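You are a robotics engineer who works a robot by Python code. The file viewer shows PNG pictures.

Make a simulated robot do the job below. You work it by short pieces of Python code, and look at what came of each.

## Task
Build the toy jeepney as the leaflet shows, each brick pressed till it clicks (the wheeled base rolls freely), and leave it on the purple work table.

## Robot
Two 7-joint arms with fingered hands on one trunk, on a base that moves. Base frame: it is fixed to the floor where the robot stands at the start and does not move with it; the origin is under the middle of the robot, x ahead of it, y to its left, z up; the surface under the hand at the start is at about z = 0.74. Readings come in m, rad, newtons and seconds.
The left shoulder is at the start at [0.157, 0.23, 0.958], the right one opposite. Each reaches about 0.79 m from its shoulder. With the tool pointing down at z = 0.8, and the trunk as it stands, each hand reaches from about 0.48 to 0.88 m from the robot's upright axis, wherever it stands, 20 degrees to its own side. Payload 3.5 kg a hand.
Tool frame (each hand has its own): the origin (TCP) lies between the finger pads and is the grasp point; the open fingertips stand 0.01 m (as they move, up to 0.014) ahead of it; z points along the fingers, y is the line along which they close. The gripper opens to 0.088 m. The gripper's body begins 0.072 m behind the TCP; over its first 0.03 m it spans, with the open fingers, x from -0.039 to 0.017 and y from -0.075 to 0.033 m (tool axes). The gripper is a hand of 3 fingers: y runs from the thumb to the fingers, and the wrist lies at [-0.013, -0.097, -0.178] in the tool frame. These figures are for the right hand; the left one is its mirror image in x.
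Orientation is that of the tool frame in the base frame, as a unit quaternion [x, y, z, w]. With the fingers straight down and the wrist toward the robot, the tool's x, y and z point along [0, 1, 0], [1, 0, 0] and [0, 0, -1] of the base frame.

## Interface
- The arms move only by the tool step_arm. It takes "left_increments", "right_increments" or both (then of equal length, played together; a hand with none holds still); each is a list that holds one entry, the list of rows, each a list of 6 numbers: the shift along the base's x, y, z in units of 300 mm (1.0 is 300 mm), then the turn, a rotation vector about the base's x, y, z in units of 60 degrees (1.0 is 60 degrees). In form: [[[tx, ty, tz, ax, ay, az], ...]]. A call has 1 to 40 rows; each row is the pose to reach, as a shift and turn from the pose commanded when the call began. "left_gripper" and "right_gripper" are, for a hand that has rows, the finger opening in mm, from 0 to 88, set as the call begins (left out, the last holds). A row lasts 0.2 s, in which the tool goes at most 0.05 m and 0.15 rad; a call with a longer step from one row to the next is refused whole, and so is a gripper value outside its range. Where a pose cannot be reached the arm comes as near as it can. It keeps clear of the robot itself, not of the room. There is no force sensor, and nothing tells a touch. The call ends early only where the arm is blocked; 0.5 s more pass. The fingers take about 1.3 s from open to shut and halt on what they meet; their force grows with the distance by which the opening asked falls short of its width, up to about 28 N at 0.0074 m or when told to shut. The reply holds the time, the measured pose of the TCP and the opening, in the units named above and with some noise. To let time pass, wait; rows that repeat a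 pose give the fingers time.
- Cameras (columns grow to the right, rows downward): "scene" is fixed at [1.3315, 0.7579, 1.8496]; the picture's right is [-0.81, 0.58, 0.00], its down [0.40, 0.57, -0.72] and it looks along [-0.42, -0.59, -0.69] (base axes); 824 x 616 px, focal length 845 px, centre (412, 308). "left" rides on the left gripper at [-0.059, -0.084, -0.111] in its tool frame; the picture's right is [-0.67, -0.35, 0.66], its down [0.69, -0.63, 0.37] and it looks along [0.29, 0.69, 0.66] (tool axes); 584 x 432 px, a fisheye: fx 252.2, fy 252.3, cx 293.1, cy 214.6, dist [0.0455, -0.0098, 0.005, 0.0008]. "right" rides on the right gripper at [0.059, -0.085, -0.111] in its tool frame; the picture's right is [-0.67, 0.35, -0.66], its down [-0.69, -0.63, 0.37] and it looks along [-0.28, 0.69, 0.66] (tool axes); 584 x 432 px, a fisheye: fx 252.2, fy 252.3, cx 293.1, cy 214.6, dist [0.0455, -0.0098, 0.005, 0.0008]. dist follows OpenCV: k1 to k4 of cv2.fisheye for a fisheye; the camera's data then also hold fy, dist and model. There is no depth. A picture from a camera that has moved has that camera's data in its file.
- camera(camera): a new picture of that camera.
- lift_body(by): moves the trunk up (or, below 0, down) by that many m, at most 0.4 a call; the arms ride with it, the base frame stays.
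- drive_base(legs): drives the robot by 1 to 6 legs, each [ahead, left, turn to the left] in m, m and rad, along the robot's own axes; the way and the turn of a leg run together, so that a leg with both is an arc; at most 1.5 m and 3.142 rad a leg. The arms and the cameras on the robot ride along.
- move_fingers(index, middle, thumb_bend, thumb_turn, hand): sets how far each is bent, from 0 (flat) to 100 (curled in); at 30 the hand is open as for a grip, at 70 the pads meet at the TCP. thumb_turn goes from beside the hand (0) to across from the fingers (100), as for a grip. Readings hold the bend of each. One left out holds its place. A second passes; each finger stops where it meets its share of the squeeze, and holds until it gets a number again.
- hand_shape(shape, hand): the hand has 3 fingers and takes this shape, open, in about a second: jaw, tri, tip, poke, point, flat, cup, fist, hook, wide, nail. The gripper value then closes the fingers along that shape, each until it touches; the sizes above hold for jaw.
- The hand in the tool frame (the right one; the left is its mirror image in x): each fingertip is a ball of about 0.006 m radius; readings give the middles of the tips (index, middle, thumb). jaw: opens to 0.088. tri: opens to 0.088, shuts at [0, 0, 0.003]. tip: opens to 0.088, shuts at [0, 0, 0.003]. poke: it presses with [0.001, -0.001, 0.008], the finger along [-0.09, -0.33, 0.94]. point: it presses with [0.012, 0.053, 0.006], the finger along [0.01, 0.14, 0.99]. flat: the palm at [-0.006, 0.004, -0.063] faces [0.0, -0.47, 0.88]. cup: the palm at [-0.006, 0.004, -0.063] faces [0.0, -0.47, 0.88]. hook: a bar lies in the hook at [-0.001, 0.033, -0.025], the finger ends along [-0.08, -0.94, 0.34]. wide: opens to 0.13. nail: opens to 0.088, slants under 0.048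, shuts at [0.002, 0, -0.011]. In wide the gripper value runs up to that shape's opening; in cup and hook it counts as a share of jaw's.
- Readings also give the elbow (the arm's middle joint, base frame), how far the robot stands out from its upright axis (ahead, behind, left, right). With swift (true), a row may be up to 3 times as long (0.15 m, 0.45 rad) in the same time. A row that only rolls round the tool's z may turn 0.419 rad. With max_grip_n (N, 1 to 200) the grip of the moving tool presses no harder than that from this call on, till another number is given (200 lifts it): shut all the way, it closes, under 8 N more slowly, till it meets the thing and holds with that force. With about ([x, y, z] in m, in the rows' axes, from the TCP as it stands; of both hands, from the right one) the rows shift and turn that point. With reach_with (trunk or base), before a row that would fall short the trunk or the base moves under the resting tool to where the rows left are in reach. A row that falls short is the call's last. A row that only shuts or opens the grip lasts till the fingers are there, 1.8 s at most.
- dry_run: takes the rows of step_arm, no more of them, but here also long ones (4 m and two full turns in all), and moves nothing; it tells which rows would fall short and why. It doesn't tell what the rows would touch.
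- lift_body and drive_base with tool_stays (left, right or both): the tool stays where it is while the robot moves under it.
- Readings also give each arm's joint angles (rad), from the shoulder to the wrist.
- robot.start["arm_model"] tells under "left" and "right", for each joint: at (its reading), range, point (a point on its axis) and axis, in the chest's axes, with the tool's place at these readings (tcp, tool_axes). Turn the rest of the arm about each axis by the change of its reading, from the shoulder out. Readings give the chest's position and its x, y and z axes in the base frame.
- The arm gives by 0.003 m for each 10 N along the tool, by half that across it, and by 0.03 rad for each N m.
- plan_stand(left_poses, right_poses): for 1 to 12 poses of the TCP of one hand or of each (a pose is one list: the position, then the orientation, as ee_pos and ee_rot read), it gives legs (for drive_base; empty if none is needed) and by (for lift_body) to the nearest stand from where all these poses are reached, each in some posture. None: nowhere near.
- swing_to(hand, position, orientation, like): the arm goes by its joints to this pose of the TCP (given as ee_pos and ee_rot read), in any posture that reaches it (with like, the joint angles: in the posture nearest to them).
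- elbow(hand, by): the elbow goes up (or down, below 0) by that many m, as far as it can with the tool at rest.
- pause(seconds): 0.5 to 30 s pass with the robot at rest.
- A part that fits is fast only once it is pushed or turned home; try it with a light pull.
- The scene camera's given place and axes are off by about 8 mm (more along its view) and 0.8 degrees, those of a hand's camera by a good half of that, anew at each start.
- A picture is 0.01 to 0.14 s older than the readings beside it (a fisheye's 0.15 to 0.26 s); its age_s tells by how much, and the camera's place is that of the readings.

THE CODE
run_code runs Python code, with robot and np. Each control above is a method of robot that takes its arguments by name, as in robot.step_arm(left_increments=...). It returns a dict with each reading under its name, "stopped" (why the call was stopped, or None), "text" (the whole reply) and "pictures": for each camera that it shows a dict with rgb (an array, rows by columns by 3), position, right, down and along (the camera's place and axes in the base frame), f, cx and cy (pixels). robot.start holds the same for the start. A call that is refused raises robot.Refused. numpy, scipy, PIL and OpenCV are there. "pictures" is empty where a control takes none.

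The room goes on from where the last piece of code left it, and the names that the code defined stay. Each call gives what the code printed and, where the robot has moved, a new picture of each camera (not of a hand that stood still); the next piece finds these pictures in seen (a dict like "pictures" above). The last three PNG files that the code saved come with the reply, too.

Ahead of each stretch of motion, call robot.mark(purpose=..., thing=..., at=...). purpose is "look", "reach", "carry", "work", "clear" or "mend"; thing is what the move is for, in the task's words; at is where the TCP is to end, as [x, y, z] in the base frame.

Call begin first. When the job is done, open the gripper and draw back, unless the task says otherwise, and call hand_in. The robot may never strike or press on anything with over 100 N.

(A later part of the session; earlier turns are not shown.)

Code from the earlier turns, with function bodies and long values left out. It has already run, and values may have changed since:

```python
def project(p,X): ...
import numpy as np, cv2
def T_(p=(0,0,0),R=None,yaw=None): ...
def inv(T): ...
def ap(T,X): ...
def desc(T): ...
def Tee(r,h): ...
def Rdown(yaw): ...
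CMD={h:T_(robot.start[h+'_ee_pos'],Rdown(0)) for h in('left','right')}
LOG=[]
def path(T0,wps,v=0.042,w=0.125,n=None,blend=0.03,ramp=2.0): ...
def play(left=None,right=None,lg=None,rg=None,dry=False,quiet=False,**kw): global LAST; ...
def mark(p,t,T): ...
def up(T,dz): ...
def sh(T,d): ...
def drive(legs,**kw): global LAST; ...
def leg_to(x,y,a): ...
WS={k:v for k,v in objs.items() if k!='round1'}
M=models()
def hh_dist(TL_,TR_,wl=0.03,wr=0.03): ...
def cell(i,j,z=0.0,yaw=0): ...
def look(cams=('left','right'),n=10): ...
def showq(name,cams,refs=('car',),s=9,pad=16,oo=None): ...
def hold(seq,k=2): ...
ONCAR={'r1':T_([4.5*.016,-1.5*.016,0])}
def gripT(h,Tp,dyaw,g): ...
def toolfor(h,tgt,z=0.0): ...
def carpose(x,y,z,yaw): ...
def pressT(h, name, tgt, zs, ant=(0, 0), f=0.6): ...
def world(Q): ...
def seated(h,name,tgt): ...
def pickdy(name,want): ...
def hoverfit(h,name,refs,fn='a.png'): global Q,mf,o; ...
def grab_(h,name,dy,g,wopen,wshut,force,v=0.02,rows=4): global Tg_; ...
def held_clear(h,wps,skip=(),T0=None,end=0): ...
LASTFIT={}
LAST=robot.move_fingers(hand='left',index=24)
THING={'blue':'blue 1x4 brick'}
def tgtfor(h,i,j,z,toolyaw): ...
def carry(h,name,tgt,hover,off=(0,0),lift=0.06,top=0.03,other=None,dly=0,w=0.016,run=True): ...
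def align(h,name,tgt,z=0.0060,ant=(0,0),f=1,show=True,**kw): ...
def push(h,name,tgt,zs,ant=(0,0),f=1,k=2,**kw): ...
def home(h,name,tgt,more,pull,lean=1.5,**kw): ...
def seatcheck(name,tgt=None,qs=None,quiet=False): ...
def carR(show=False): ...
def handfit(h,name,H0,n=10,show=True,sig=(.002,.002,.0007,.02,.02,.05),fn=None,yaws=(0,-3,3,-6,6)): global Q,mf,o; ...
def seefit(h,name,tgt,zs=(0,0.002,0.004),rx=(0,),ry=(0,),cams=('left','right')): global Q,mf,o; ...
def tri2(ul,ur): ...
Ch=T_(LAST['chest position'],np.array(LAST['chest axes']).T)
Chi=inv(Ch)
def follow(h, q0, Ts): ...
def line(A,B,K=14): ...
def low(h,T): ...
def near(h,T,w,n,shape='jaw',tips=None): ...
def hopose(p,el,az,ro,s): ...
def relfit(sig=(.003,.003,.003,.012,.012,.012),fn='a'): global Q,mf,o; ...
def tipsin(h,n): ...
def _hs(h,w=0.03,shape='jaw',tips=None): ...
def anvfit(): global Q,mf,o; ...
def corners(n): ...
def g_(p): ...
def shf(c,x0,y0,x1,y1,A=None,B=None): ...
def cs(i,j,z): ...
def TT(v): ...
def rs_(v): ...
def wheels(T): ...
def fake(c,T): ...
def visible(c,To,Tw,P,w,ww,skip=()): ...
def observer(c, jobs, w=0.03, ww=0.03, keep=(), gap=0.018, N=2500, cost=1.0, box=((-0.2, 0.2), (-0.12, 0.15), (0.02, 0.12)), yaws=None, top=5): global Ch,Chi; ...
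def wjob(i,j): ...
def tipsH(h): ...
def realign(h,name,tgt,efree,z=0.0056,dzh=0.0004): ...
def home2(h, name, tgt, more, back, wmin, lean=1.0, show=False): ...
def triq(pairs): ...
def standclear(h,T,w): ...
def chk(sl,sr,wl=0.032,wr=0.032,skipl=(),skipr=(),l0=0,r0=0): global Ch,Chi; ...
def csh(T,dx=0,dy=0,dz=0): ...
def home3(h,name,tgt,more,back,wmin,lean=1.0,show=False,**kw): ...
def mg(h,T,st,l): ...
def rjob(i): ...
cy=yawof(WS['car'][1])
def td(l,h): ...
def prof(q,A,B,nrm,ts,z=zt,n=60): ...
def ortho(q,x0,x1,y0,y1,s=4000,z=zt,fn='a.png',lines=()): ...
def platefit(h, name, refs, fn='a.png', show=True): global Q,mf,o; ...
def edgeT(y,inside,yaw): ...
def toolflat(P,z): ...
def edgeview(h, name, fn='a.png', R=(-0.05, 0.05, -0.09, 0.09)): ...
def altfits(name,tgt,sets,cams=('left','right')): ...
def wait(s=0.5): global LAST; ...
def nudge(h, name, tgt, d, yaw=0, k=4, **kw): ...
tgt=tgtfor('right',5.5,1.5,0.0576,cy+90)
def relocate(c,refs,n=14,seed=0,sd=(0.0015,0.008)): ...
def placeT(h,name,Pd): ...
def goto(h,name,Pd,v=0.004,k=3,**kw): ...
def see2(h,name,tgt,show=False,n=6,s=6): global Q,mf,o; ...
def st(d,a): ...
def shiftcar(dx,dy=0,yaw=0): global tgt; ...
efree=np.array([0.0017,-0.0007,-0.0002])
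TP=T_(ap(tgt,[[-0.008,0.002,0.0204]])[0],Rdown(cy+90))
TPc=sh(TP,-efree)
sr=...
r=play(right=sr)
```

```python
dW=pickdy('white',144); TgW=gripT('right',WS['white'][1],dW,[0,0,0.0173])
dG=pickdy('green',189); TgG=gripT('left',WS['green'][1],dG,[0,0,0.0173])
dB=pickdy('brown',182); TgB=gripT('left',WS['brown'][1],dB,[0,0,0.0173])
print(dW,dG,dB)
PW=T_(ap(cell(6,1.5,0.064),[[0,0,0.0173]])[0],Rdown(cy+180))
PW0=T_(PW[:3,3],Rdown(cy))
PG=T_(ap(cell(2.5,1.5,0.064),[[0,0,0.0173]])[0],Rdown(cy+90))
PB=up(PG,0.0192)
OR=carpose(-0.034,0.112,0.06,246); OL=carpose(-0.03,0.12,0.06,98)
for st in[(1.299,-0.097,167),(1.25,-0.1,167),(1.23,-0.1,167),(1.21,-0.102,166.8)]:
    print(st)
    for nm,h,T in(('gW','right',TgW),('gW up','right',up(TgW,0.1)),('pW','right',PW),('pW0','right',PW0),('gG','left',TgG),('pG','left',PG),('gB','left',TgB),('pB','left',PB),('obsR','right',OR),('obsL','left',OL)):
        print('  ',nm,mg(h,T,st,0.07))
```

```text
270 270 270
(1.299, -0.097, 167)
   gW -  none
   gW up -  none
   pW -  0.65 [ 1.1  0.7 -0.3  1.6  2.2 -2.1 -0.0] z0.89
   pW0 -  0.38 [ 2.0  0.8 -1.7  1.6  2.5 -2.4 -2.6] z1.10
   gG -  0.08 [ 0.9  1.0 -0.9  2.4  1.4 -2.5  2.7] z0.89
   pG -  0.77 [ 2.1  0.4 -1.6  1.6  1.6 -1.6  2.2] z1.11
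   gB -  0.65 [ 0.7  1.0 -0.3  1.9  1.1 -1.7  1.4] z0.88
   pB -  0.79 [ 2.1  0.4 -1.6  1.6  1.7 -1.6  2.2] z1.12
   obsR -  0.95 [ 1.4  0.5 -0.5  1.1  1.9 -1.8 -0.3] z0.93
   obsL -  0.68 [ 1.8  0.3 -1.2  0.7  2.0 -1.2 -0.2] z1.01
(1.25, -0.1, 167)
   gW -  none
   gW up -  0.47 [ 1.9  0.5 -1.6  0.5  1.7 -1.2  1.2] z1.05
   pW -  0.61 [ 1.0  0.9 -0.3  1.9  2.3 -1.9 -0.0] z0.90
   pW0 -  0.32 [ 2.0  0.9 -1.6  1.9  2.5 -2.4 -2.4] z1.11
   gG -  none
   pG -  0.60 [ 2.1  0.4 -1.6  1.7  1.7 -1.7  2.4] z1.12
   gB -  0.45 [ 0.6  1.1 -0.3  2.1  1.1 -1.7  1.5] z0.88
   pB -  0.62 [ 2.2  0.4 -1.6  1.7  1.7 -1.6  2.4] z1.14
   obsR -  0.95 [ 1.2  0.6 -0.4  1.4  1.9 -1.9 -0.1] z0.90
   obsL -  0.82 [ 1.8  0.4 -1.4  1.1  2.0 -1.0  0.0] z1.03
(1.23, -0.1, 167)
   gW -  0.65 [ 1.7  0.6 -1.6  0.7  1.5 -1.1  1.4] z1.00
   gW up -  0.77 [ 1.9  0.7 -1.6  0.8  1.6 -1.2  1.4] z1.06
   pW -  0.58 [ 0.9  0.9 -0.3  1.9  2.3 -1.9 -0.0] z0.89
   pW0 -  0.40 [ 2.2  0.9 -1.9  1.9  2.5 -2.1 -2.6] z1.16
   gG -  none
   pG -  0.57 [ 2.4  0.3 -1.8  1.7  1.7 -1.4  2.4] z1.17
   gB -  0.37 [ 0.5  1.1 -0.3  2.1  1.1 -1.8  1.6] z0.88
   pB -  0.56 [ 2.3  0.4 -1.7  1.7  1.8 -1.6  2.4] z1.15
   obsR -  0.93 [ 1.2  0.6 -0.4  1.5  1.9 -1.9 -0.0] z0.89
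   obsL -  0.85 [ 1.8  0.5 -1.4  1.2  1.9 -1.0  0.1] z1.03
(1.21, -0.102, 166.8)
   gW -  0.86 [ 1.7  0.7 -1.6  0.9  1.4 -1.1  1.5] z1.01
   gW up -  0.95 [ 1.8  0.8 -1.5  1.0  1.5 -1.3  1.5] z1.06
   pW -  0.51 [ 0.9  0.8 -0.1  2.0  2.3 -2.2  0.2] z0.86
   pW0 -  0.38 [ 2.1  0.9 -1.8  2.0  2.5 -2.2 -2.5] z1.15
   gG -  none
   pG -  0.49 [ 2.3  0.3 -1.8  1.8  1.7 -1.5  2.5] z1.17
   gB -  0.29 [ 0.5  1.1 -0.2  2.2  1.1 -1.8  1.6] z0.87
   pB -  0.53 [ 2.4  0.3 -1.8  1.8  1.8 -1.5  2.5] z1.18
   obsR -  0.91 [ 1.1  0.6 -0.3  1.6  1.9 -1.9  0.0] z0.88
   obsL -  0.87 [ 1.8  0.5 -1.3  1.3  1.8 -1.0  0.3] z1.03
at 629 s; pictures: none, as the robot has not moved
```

```python
for st in[(1.35,-0.097,167),(1.33,-0.097,167),(1.299,-0.097,167),(1.26,-0.1,167),(1.235,-0.1,167)]:
  for l in (-0.05,0.0,0.07,0.15):
    s=[]
    for nm,h,T in(('gW','right',TgW),('pW','right',PW),('gG','left',TgG),('pG','left',PG),('gB','left',TgB),('pB','left',PB),('obsR','right',OR),('obsL','left',OL)):
        s.append(nm+' '+mg(h,T,st,l).split()[1])
    print(st,l,s)
```

```text
(1.35, -0.097, 167) -0.05 ['gW none', 'pW 0.31', 'gG none', 'pG 0.66', 'gB 0.55', 'pB 0.62', 'obsR 0.73', 'obsL 0.77']
(1.35, -0.097, 167) 0.0 ['gW none', 'pW 0.47', 'gG 0.03', 'pG 0.79', 'gB 0.65', 'pB 0.76', 'obsR 0.89', 'obsL 0.57']
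(1.35, -0.097, 167) 0.07 ['gW none', 'pW 0.71', 'gG 0.24', 'pG 0.82', 'gB 0.88', 'pB 0.83', 'obsR 0.48', 'obsL none']
(1.35, -0.097, 167) 0.15 ['gW none', 'pW 0.88', 'gG 0.60', 'pG 0.62', 'gB 1.20', 'pB 0.64', 'obsR none', 'obsL none']
(1.33, -0.097, 167) -0.05 ['gW none', 'pW 0.29', 'gG none', 'pG 0.63', 'gB 0.47', 'pB 0.59', 'obsR 0.62', 'obsL 0.85']
(1.33, -0.097, 167) 0.0 ['gW none', 'pW 0.45', 'gG none', 'pG 0.76', 'gB 0.57', 'pB 0.74', 'obsR 0.87', 'obsL 0.78']
(1.33, -0.097, 167) 0.07 ['gW none', 'pW 0.69', 'gG 0.17', 'pG 0.82', 'gB 0.78', 'pB 0.83', 'obsR 0.76', 'obsL none']
(1.33, -0.097, 167) 0.15 ['gW none', 'pW 0.90', 'gG 0.53', 'pG 0.63', 'gB 1.17', 'pB 0.66', 'obsR none', 'obsL none']
(1.299, -0.097, 167) -0.05 ['gW 0.71', 'pW 0.26', 'gG none', 'pG 0.55', 'gB 0.36', 'pB 0.54', 'obsR 0.60', 'obsL 0.90']
(1.299, -0.097, 167) 0.0 ['gW none', 'pW 0.42', 'gG none', 'pG 0.66', 'gB 0.44', 'pB 0.68', 'obsR 0.81', 'obsL 0.86']
(1.299, -0.097, 167) 0.07 ['gW none', 'pW 0.65', 'gG 0.08', 'pG 0.77', 'gB 0.65', 'pB 0.79', 'obsR 0.95', 'obsL 0.68']
(1.299, -0.097, 167) 0.15 ['gW none', 'pW 0.89', 'gG 0.44', 'pG 0.65', 'gB 1.02', 'pB 0.67', 'obsR 0.17', 'obsL none']
(1.26, -0.1, 167) -0.05 ['gW 1.07', 'pW 0.22', 'gG none', 'pG 0.45', 'gB 0.22', 'pB 0.45', 'obsR 0.56', 'obsL 0.92']
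(1.26, -0.1, 167) 0.0 ['gW 0.86', 'pW 0.39', 'gG none', 'pG 0.56', 'gB 0.29', 'pB 0.56', 'obsR 0.72', 'obsL 0.92']
(1.26, -0.1, 167) 0.07 ['gW none', 'pW 0.62', 'gG none', 'pG 0.63', 'gB 0.48', 'pB 0.66', 'obsR 0.96', 'obsL 0.81']
(1.26, -0.1, 167) 0.15 ['gW none', 'pW 0.87', 'gG 0.33', 'pG 0.63', 'gB 0.84', 'pB 0.65', 'obsR 0.86', 'obsL none']
(1.235, -0.1, 167) -0.05 ['gW 1.05', 'pW 0.19', 'gG none', 'pG 0.38', 'gB 0.14', 'pB 0.39', 'obsR 0.55', 'obsL 0.93']
(1.235, -0.1, 167) 0.0 ['gW 1.07', 'pW 0.37', 'gG none', 'pG 0.49', 'gB 0.19', 'pB 0.50', 'obsR 0.71', 'obsL 0.95']
(1.235, -0.1, 167) 0.07 ['gW 0.57', 'pW 0.60', 'gG none', 'pG 0.59', 'gB 0.39', 'pB 0.58', 'obsR 0.94', 'obsL 0.85']
(1.235, -0.1, 167) 0.15 ['gW none', 'pW 0.85', 'gG 0.27', 'pG 0.62', 'gB 0.73', 'pB 0.64', 'obsR 0.97', 'obsL 0.54']
at 629 s; pictures: none, as the robot has not moved
```

```python
tW=cell(6,1.5,0.064,90)
Hov=up(TgW,0.045)
dbase=np.array([1.235-1.299,0.064*np.tan(np.radians(13)),0]); print(dbase)
pre=sh(Hov,-dbase+[0,0,0.02])
A=up(TPc,0.03)
mid=T_([0.72,0.27,0.90],Rdown(155))
sr=path(CMD['right'],[A,mid,pre],0.042,0.125,None,0.03,2)
chk([CMD['left']],sr,0.005,0.032,skipr=('roofB','roofA','scr'))
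for T in (PW,Hov,TgW,up(TgW,0.12),up(PW,0.05)): print(hh_dist(CMD['left'],T,0.005,0.032))
res=observer('left',[(PW,tW,'b14')],w=0.005,ww=0.032,keep=[Hov,TgW,up(TgW,0.12)],box=((-0.15,0.15),(-0.12,0.15),(0.03,0.15)))
```

```text
[-0.064       0.01477556  0.        ]
rows 10 hand gap 8 at 8
left obj ((67, 'leaflet'), 0) stand 66 ik err [0.] margin 0.61 [ 1.8  0.3 -1.2  0.6  2.1 -1.2 -0.3] elbow z 1.01
right obj ((17, 'winC'), 0) stand 86 ik err [0.] margin 0.43 [ 1.6  0.5 -0.6  0.7  0.9 -1.5  1.3] elbow z 0.9
0.07155528756955908
0.0534133340934432
0.035374928077871536
0.09399154535033732
0.05808187672841756
0.230 sd 0.206 gap 26 [-3.9000e-02  6.5000e-02  4.5000e-02  8.1236e+01] [ 1.7  0.4 -1.1  0.9  2.1 -1.2 -0.4]
0.240 sd 0.224 gap 58 [-6.4000e-02  8.7000e-02  3.2000e-02  9.1228e+01] [ 1.7  0.4 -1.2  1.   2.  -1.1 -0.2]
0.240 sd 0.222 gap 57 [-8.4000e-02  7.6000e-02  5.2000e-02  9.4669e+01] [ 1.7  0.6 -1.2  1.2  2.  -1.1 -0.1]
0.246 sd 0.227 gap 60 [-6.3000e-02  9.3000e-02  6.3000e-02  8.4213e+01] [ 1.7  0.4 -1.1  0.8  2.2 -1.3 -0.4]
0.247 sd 0.233 gap 64 [-6.7000e-02  1.0700e-01  5.9000e-02  9.0075e+01] [ 1.7  0.4 -1.1  0.8  2.1 -1.2 -0.3]
at 629 s; pictures: none, as the robot has not moved
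```

```python
OL=carpose(-0.055,0.08,0.055,86)
mid=T_([0.73,0.28,0.90],Rdown(155))
pre=sh(Hov,-dbase+[0,0,0.01])
sr=path(CMD['right'],[up(TPc,0.04),mid,pre],0.042,0.125,None,0.025,2)
sl=[CMD['left']]*2+path(CMD['left'],[OL],0.02,0.06,5,0.03,2)
sl,sr=chk(sl,sr,0.005,0.032,skipr=('roofB','roofA','scr'))
for T in (PW,Hov,TgW,up(TgW,0.12),up(PW,0.05)): print(round(hh_dist(OL,T,0.005,0.032)*1000))
ok,q=visible('left',OL,PW,ap(tW,[[x*.032,y*.008,z] for x in(-1,0,1) for y in(-1,1) for z in(0,.0192)]),0.005,0.032); print(ok, project(q,ap(tW,[[x*.032,0,z] for x in(-1,1) for z in(0,.03)])).round())
for T in sr[:5]: print(desc(inv(tgt)@T))
print(leg_to(1.235,-0.1,167))
```

```text
rows 11 hand gap 30 at 8
left obj ((37, 'roofA'), 7) stand 66 ik err [0.] margin 0.61 [ 1.7  0.4 -1.1  1.   2.1 -1.2 -0.3] elbow z 1.0
right obj ((17, 'winC'), 0) stand 92 ik err [0.] margin 0.43 [ 1.5  0.4 -0.6  0.7  0.9 -1.5  1.3] elbow z 0.9
46
88
75
126
53
[ True  True  True  True False False False False  True  True  True  True] [[373.  64.]
 [349.  31.]
 [306. 123.]
 [277.  97.]]
mm[-8.34 0.19 18.50] yaw -0.00 pitch 0.00 roll 180.00
mm[-9.46 -0.93 46.52] yaw -0.16 pitch 0.00 roll 180.00
mm[-30.93 -22.46 63.57] yaw -3.24 pitch 0.00 roll 180.00
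mm[-57.36 -48.95 67.05] yaw -7.03 pitch 0.00 roll 180.00
mm[-83.76 -75.47 70.50] yaw -10.82 pitch 0.00 roll 180.00
[0.0616649493261388, 0.01740816059862198, -0.00030014916946983583]
at 629 s; pictures: none, as the robot has not moved
```

```python
dbase=np.array([-0.064,-0.003,0])
pre=sh(Hov,-dbase+[0,0,0.012])
sr=path(CMD['right'],[up(TPc,0.04),mid,pre],0.042,0.125,None,0.025,2)
sl=[CMD['left']]*2+path(CMD['left'],[OL],0.02,0.06,5,0.03,2)
sl,sr=chk(sl,sr,0.005,0.032,skipr=('roofB','roofA','scr'))
mark('clear','second roof plate',sr[1])
r=play(left=sl[:2],right=sr[:2],quiet=True) if False else None
mark('reach',THING['white'],TgW)
r=play(left=sl,right=sr,dry=True)
```

```text
rows 11 hand gap 40 at 8
left obj ((37, 'roofA'), 7) stand 66 ik err [0.] margin 0.61 [ 1.7  0.4 -1.1  1.   2.1 -1.2 -0.3] elbow z 1.0
right obj ((17, 'winC'), 0) stand 100 ik err [0.] margin 0.43 [ 1.5  0.5 -0.6  0.6  0.9 -1.4  1.2] elbow z 0.9
every row is in reach
left fingertips at the last pose, as now bent (base frame): [[0.713, 0.118, 0.822], [0.698, 0.119, 0.822], [0.704, 0.101, 0.822]]
right fingertips at the last pose, as now bent (base frame): [[0.575, 0.284, 0.81], [0.583, 0.297, 0.81], [0.592, 0.281, 0.81]]
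at 629 s; pictures: scene
```

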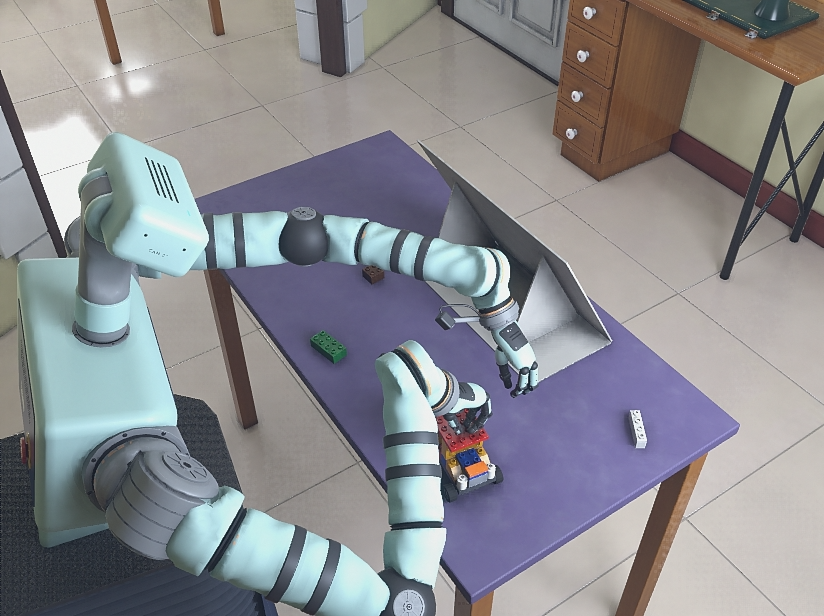

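```python
def armclear(h,seq,q0=None,stand=None,l=None):
    global Ch,Chi
    Ch=T_(LAST['chest position'],np.array(LAST['chest axes']).T); Chi=inv(Ch)
    qq,e,el=follow(h,np.array(LAST[h+'_joint angles']) if q0 is None else q0,np.array([seq])); out=[]
    for k,T in enumerate(seq):
        w=ap(T,[[(-0.013 if h=='right' else 0.013),-0.097,-0.178]])[0]; P=np.linspace(el[0,k],w,12); c=ap(inv(WS['car'][1]),P)
        out.append(np.linalg.norm(c-np.clip(c,[-.08,-.04,-.03],[.08,.04,.11]),axis=1).min())
    print(h,'forearm axis to car',np.round(np.array(out)*1000),'elbow end',el[0,-1].round(3))
armclear('right',sr); print(LAST['right_elbow'])
```

```text
right forearm axis to car [144. 162. 170. 169. 171. 162. 141. 124. 109. 104. 104.] elbow end [0.958 0.245 0.975]
[1.0629, 0.3636, 0.9002]
at 629 s; pictures: none, as the robot has not moved
```

```python
mark('reach',THING['white'],TgW)
r=play(left=sl,right=sr,rg=None)
r=drive([leg_to(1.235,-0.1,167)],tool_stays='left')
CMD['right']=Tee(LAST,'right'); LASTFIT.clear()
print(desc(CMD['right']),desc(Hov), r['stopped'])
wait(0.5) if False else None
hoverfit('right','white',[])
```

```text
t=632.5 stopped: None
  left [0.7043, 0.1109, 0.8249] err mm [-2.7  1.4  0.2] rot mrad [ 2. -0. -0.] w 0.0052 tips [[-7.3, 8.5, 3.0], [7.6, 8.4, 3.5], [-0.4, -10.6, 3.4]]
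  right [0.5863, 0.2857, 0.8125] err mm [ 0.3  0.5 -0.3] rot mrad [4. 0. 6.] w 0.0041 tips [[8.3, 7.8, 3.6], [-7.5, 8.8, 3.0], [-0.1, -9.2, 3.0]]
base [1.2352, -0.1073, 2.913]
t=634.8 stopped: None
  left [0.7056, 0.108, 0.825] err mm [-1.4 -1.5  0.3] rot mrad [ 2. -0. -0.] w 0.0052 tips [[-7.3, 8.5, 3.0], [7.6, 8.4, 3.5], [-0.4, -10.6, 3.4]]
  right [0.5226, 0.2833, 0.8118] err mm [-0.4  7.1 -1. ] rot mrad [ 3. -1.  8.] w 0.0041 tips [[8.3, 7.8, 3.6], [-7.5, 8.8, 3.0], [-0.1, -9.2, 3.0]]
mm[522.60 283.30 811.80] yaw -126.00 pitch 0.15 roll 179.95 mm[521.99 282.19 800.82] yaw -126.32 pitch 0.00 roll -180.00 None
right (409, 0.25, 0.41) seen-cmd [ 0.26 -3.84  0.57] [-2.2 -5.7  0.8]
white moved mm[0.00 0.00 0.00] yaw -0.06 pitch 0.00 roll 0.00 [(407, 446, 0.24)] [0.11 0.08 0.   0.   0.   4.31]
at 635 s; pictures: scene, right, left, a.png
```

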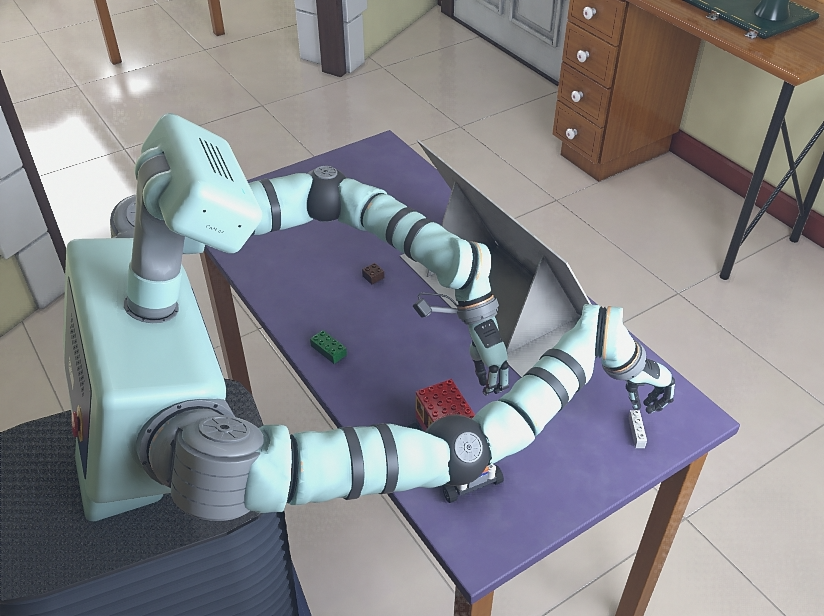

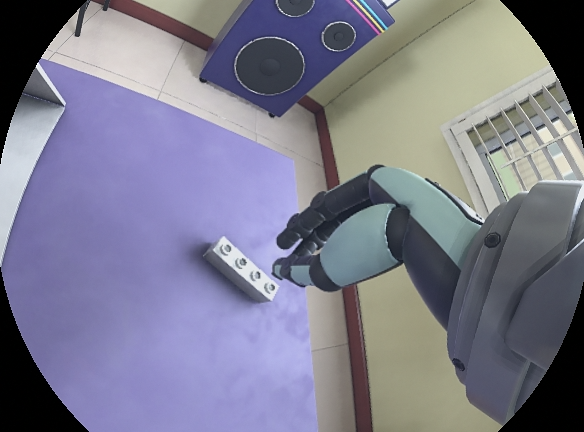

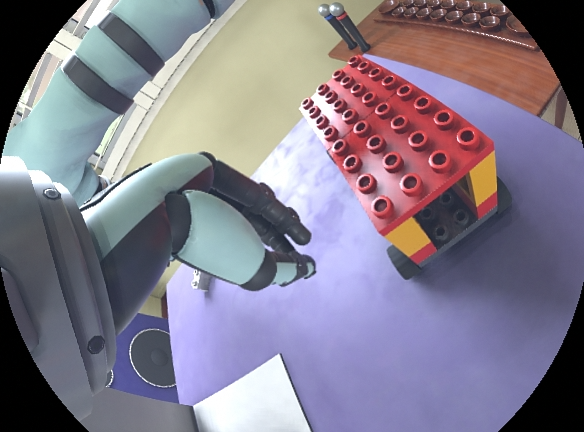

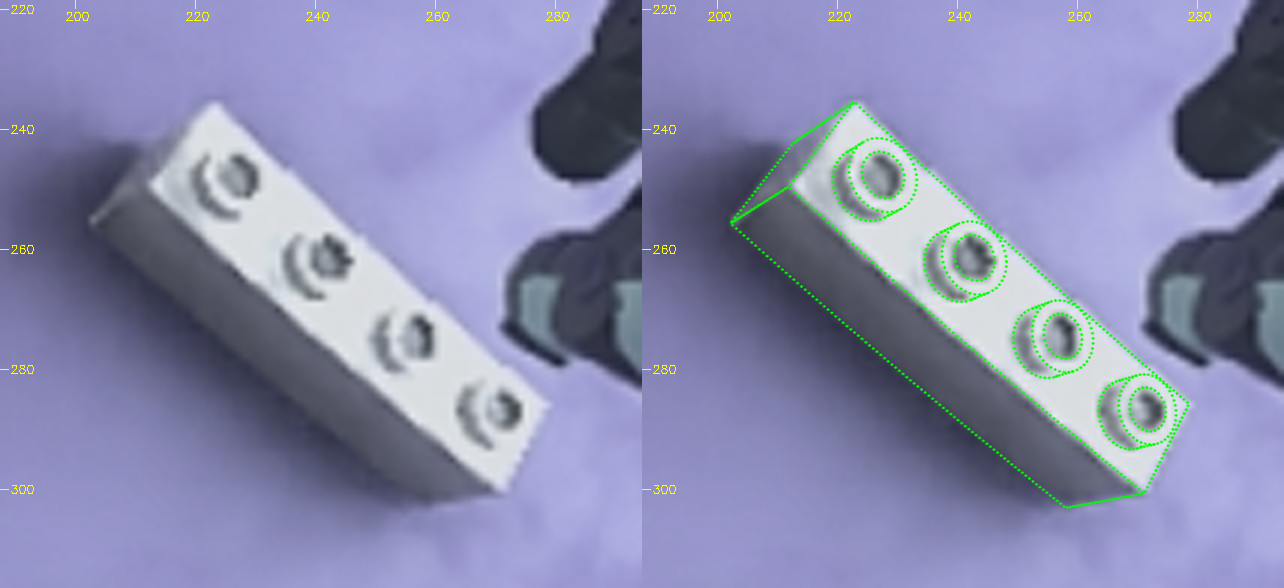

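```python
r=grab_('right','white',dW,[0,0,0.0173],31,6,22)
```

```text
t=638.5 stopped: None
  right [0.5207, 0.2854, 0.7563] err mm [-1.  -0.6  1.1] rot mrad [-1. -3. -2.] w 0.0095 tips [[7.2, 10.9, 3.0], [-7.4, 11.8, 2.8], [-0.2, -11.7, 2.0]]
right white in hand mm[-0.62 2.60 17.63] yaw -1.73 pitch -0.07 roll -179.32 0.44 [(290, 304, 0.23)] [0.25 0.36 0.46 9.5  7.81 7.11]
at 639 s; pictures: scene, right, c.png
```

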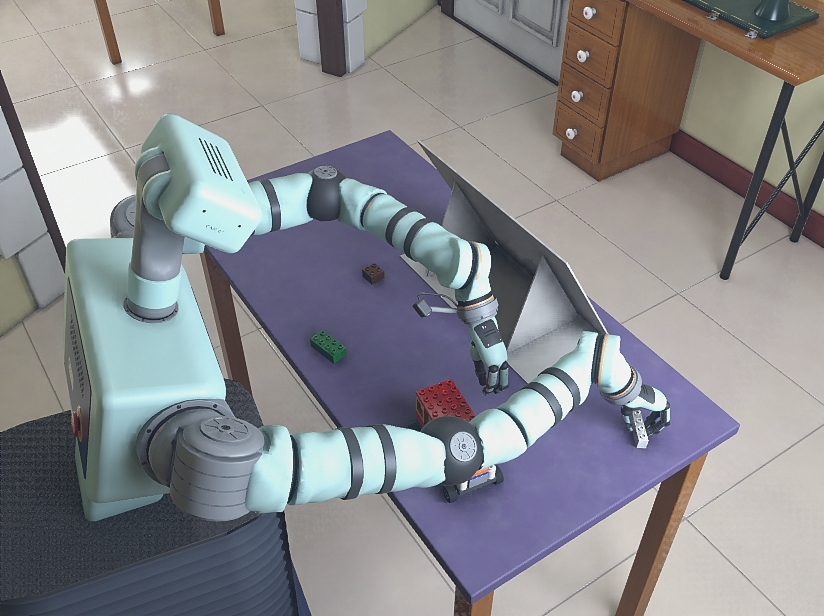

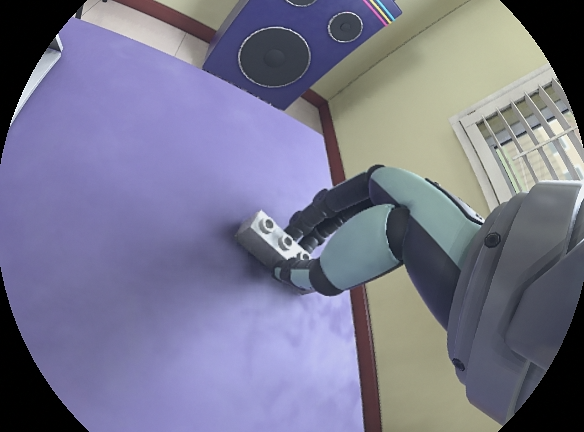

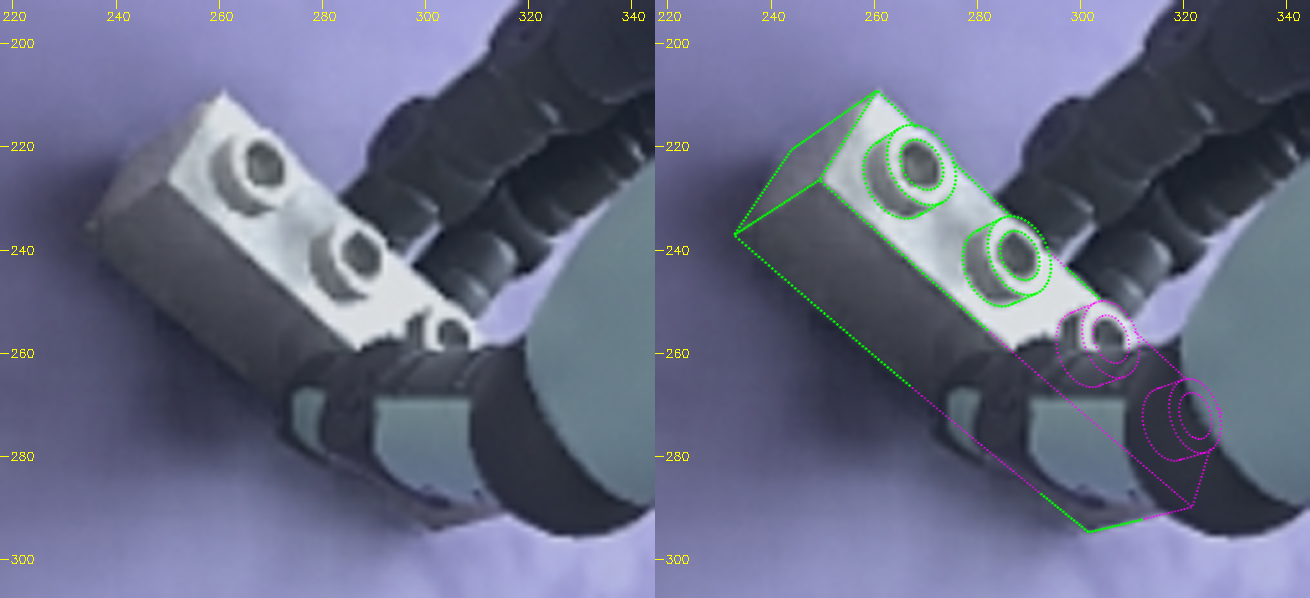

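```python
prev=None
for t,C,r_ in LOG:
    w=(round(r_['left_grip_width']*1000),round(r_['right_grip_width']*1000))
    if w!=prev and 150<t<420: print(round(t),w,end='; ')
    prev=w
print()
tgt=tgtfor('right',6,1.5,0.064,cy+180); print(desc(inv(WS['car'][1])@tgt))
TH=toolfor('right',tgt,0.012); print(desc(TH))
C0=CMD['right']
m1=T_([0.60,0.29,0.875],Rdown(175)); m2=T_([0.74,0.245,0.895],Rdown(232))
wps=[up(C0,0.05),m1,m2,up(TH,0.022),TH]
sr=path(C0,wps,0.04,0.125,None,0.03,2)
chk([CMD['left']],sr,0.005,0.016,skipr=('roofB','roofA','scr'))
armclear('right',sr); print(held_clear('right',wps))
```

```text
152 (13, 13); 155 (14, 13); 165 (32, 12); 167 (80, 12); 169 (61, 12); 172 (61, 13); 174 (60, 13); 175 (61, 12); 182 (63, 30); 184 (59, 62); 186 (58, 42); 190 (57, 42); 192 (58, 42); 194 (57, 41); 196 (58, 41); 198 (57, 41); 199 (57, 58); 201 (57, 29); 203 (56, 0); 204 (58, 0); 212 (58, 63); 215 (58, 40); 217 (58, 41); 218 (58, 60); 224 (68, 60); 227 (67, 60); 232 (78, 60); 233 (26, 60); 235 (11, 60); 242 (10, 60); 242 (11, 60); 246 (12, 60); 247 (11, 60); 253 (31, 60); 256 (10, 60); 265 (12, 60); 268 (10, 60); 274 (26, 60); 276 (44, 60); 277 (23, 60); 279 (48, 60); 281 (42, 60); 283 (33, 60); 284 (26, 60); 290 (13, 60); 292 (42, 60); 299 (46, 55); 302 (46, 42); 306 (46, 41); 309 (24, 41); 311 (25, 62); 321 (47, 62); 322 (42, 62); 326 (6, 62); 327 (5, 62); 332 (43, 62); 333 (44, 62); 334 (45, 62); 336 (23, 62); 337 (46, 62); 342 (40, 62); 343 (32, 62); 346 (28, 62); 347 (38, 62); 348 (29, 62); 350 (26, 62); 356 (27, 62); 357 (42, 62); 360 (10, 62); 365 (9, 31); 374 (81, 31); 376 (81, 12); 400 (81, 11); 418 (81, 10); 
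mm[24.00 0.00 64.00] yaw -90.00 pitch 0.00 roll 0.00
mm[802.66 173.12 863.26] yaw -13.51 pitch -0.09 roll 179.32
rows 20 hand gap 45 at 17
left obj ((37, 'roofA'), 0) stand 81 ik err [0.] margin 0.91 [ 1.7  0.5 -1.2  1.3  2.  -1.1 -0. ] elbow z 1.01
right obj ((27, 'winC'), 19) stand 85 ik err [0.] margin 0.54 [ 1.   0.9 -0.3  1.9  2.3 -1.9  0. ] elbow z 0.9
right forearm axis to car [ 71.  87. 100. 112. 127. 142. 154. 162. 169. 175. 181. 186. 191. 195.
 196. 192. 184. 175. 160. 153.] elbow end [1.037 0.391 0.904]
[('roofB', np.float64(7.4)), ('scr', np.float64(13.8)), ('winD', np.float64(21.4)), ('winC', np.float64(21.4))]
at 639 s; pictures: none, as the robot has not moved
```

```python
mark('carry',THING['white'],toolfor('right',tgt,0))
r=play(right=hold(sr,3))
LASTFIT.clear()
see2('right','white',tgt,show=True)
```

```text
t=644.1 stopped: None
  right [0.8018, 0.1725, 0.8655] err mm [-0.9 -0.6  2.2] rot mrad [-3. -4.  1.] w 0.0094 tips [[8.2, 12.0, 4.3], [-7.4, 11.8, 2.8], [-0.2, -11.7, 2.0]]
left (3570, 0.34, 0.47) seen-cmd [-2.18  2.67 -1.36] [ 2.1  0.2 -5.9]
right (3368, 0.3, 0.39) seen-cmd [3.85 2.66 0.86] [-3.  -0.3 -5.1]
fit   mm[3.60 4.04 12.74] yaw -0.50 pitch -0.15 roll 0.52 [(276, 278, 0.32), (299, 310, 0.23)]
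in hand mm[-0.27 1.89 17.76] yaw -1.52 pitch 0.03 roll -178.64
at 644 s; pictures: scene, right, a.png, b.png
```

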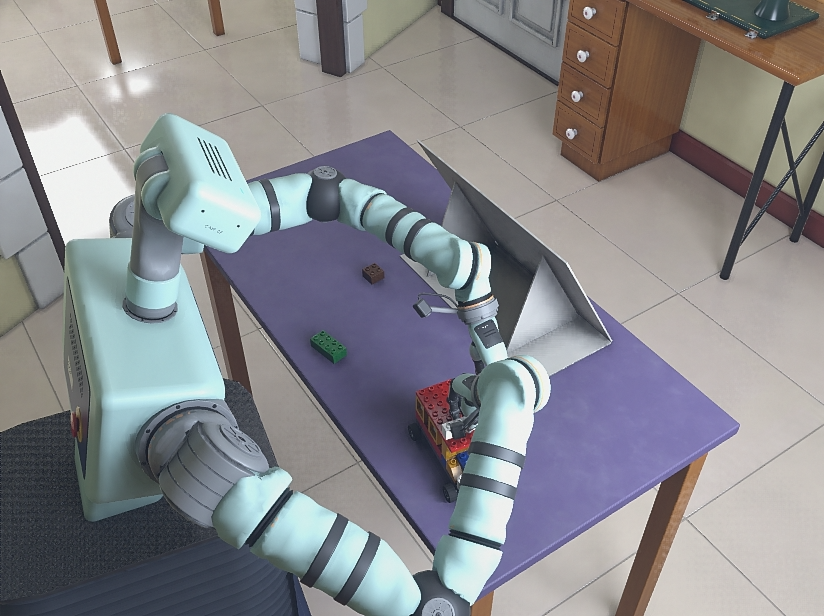

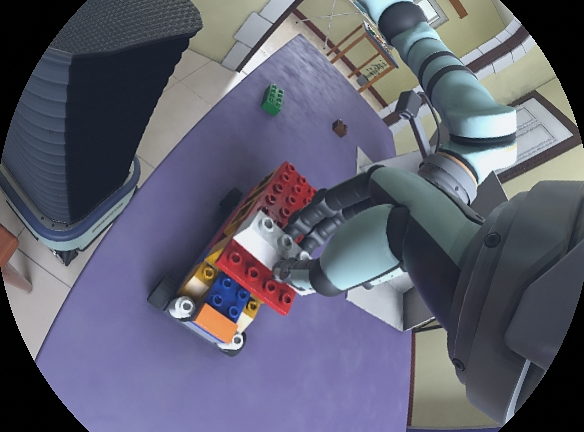

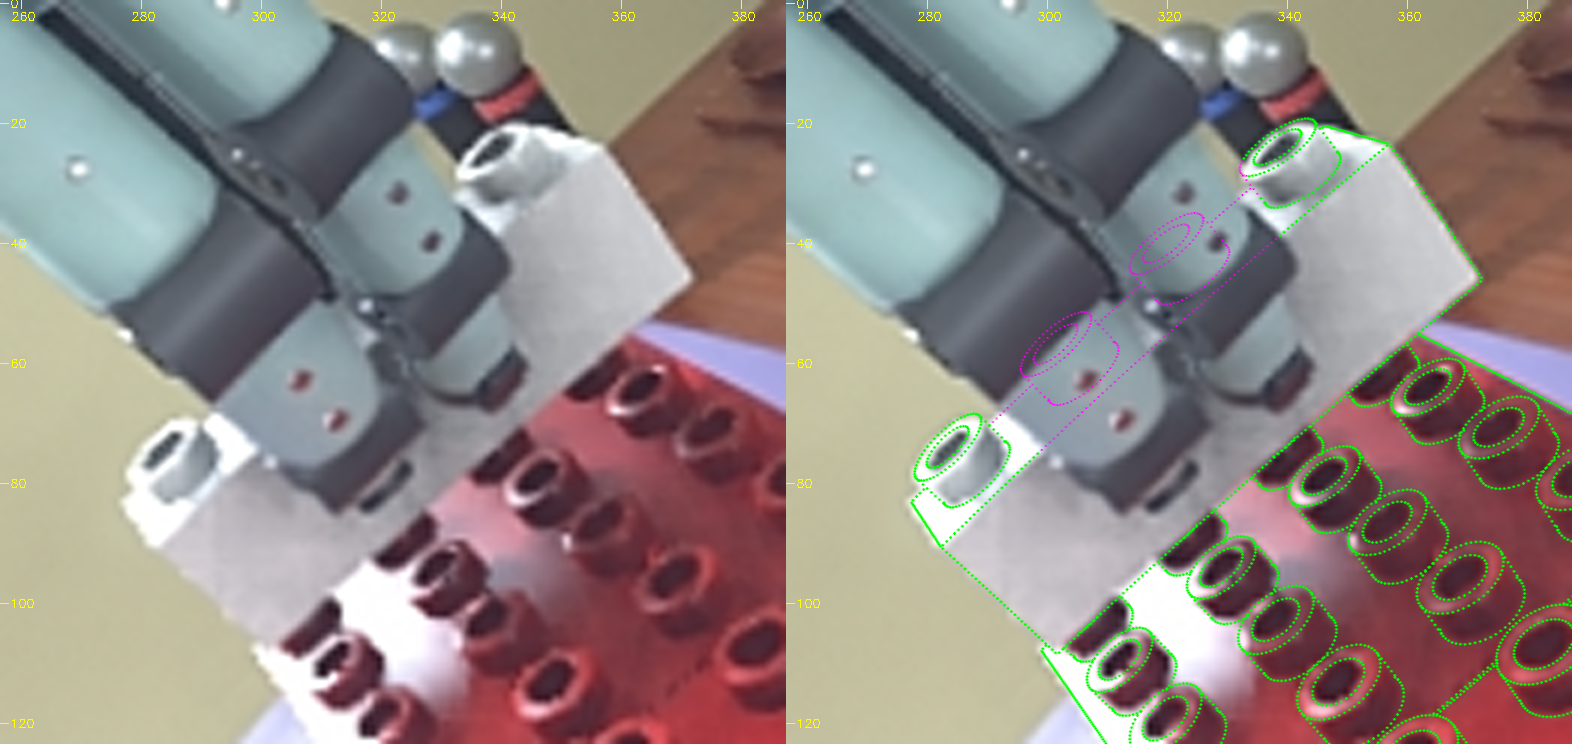

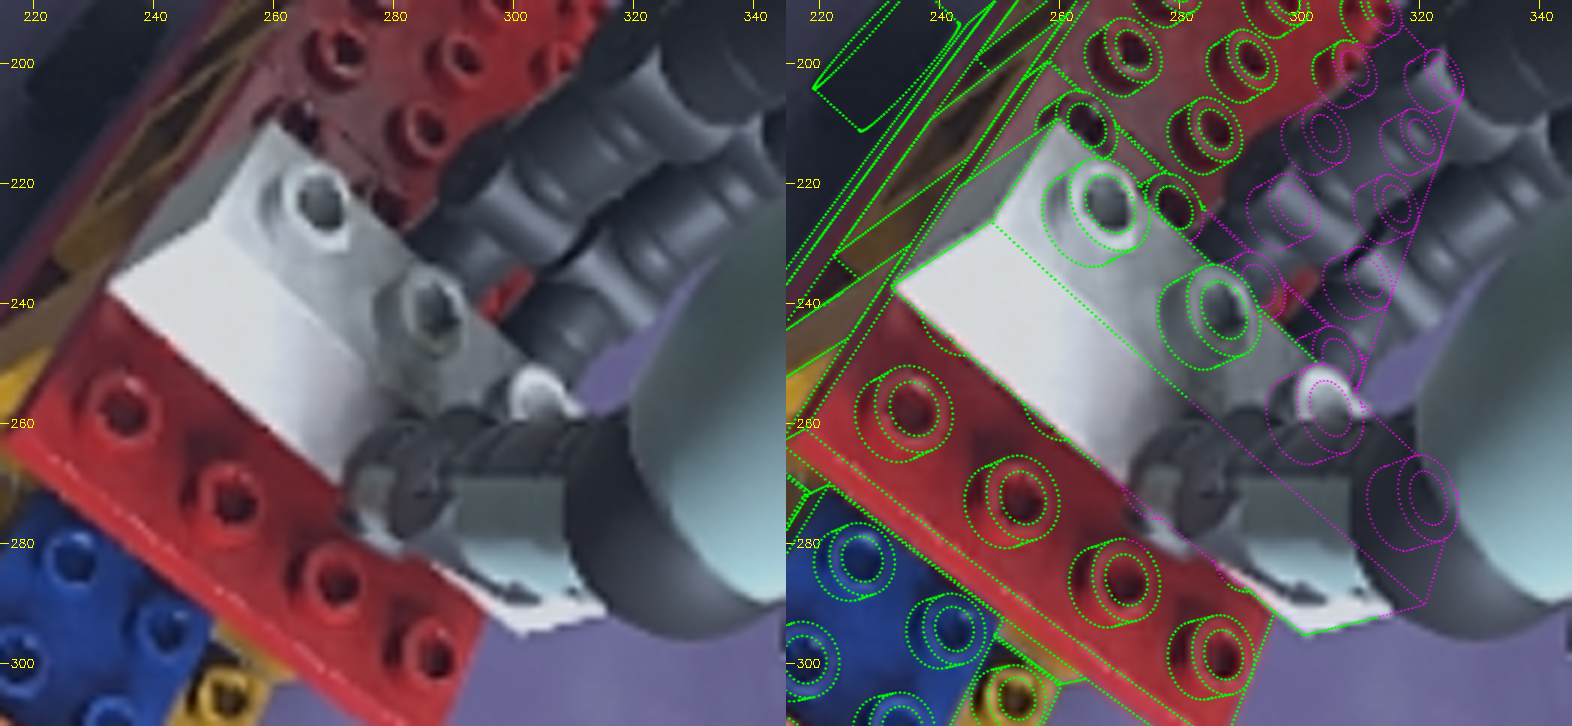

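```python
goto('right','white',up(tgt,0.0062),v=0.004,k=4)
see2('right','white',tgt,show=False)
```

```text
left (3351, 0.33, 0.48) seen-cmd [-2.36  2.55 -1.4 ] [ 2.4  0.1 -5.3]
right (3522, 0.29, 0.41) seen-cmd [3.36 3.13 0.41] [ 3.6  5.8 -6.1]
fit   mm[-0.47 0.46 5.73] yaw -1.18 pitch 0.58 roll 0.34 [(269, 274, 0.27), (311, 317, 0.21)]
in hand mm[-0.04 1.87 17.76] yaw -0.40 pitch -0.15 roll -178.59
at 646 s; pictures: scene, right
```

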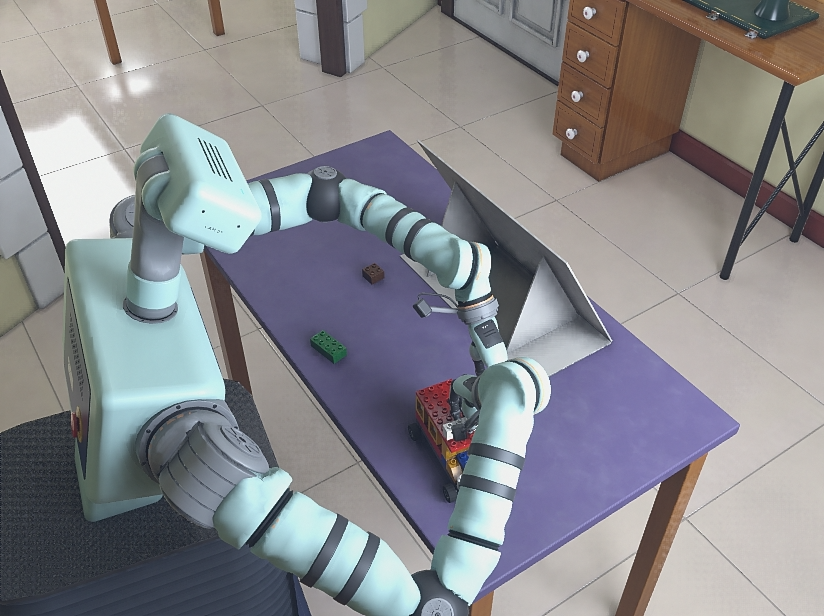

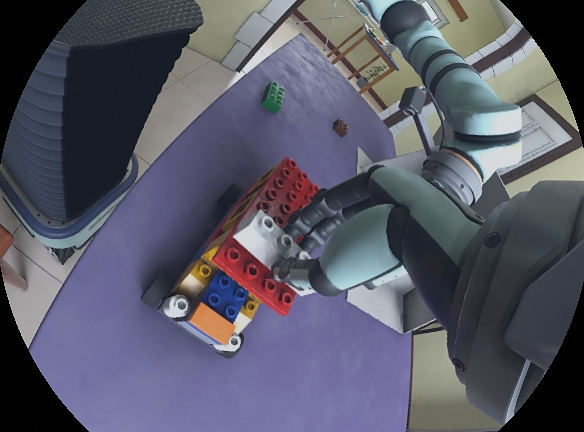

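```python
goto('right','white',up(tgt,0.0056),v=0.002,k=4,max_grip_n=200)
print(LAST['right_grip_width'])
see2('right','white',tgt,show=False)
```

```text
0.0096
left (3319, 0.34, 0.48) seen-cmd [-2.29  2.59 -1.39] [ 2.7  0.  -5.4]
right (3436, 0.33, 0.4) seen-cmd [3.61 2.98 0.77] [ 6.4 -0.4 -5.1]
fit   mm[-0.24 0.12 6.01] yaw -0.80 pitch 0.20 roll 0.12 [(271, 273, 0.32), (305, 312, 0.22)]
in hand mm[-0.65 1.74 17.69] yaw 0.45 pitch -0.68 roll -178.71
at 647 s; pictures: scene
```

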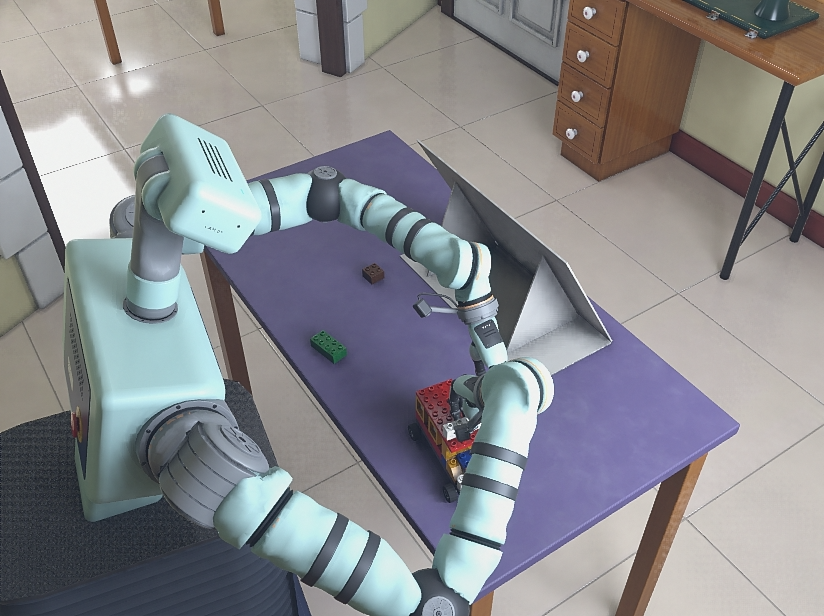

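```python
mark('work','press the white brick onto the roof',toolfor('right',tgt,0))
r=play(right=hold(pressT('right','white',tgt,[0.0056,0.0052,0.0045,0.0037,0.0028,0.0018,0.0008],(0,0),1),3))
see2('right','white',tgt,show=True)
```

```text
t=649.5 stopped: None
  right [0.7982, 0.1696, 0.8548] err mm [-0.5  0.   3.5] rot mrad [ 2.  2. -4.] w 0.0101 tips [[7.3, 11.5, 3.0], [-6.6, 10.2, 2.8], [0.4, -12.6, 2.2]]
left (3263, 0.33, 0.49) seen-cmd [-2.07  1.97 -1.3 ] [ 3.3  0.  -5.1]
right (3453, 0.32, 0.4) seen-cmd [4.18 2.46 3.26] [ 5.8  3.9 -9.8]
fit   mm[0.14 -0.20 4.00] yaw 1.08 pitch 1.13 roll 0.42 [(264, 266, 0.32), (298, 309, 0.24)]
in hand mm[-1.09 1.53 16.98] yaw -0.92 pitch -1.55 roll -178.20
at 650 s; pictures: scene, a.png, b.png
```

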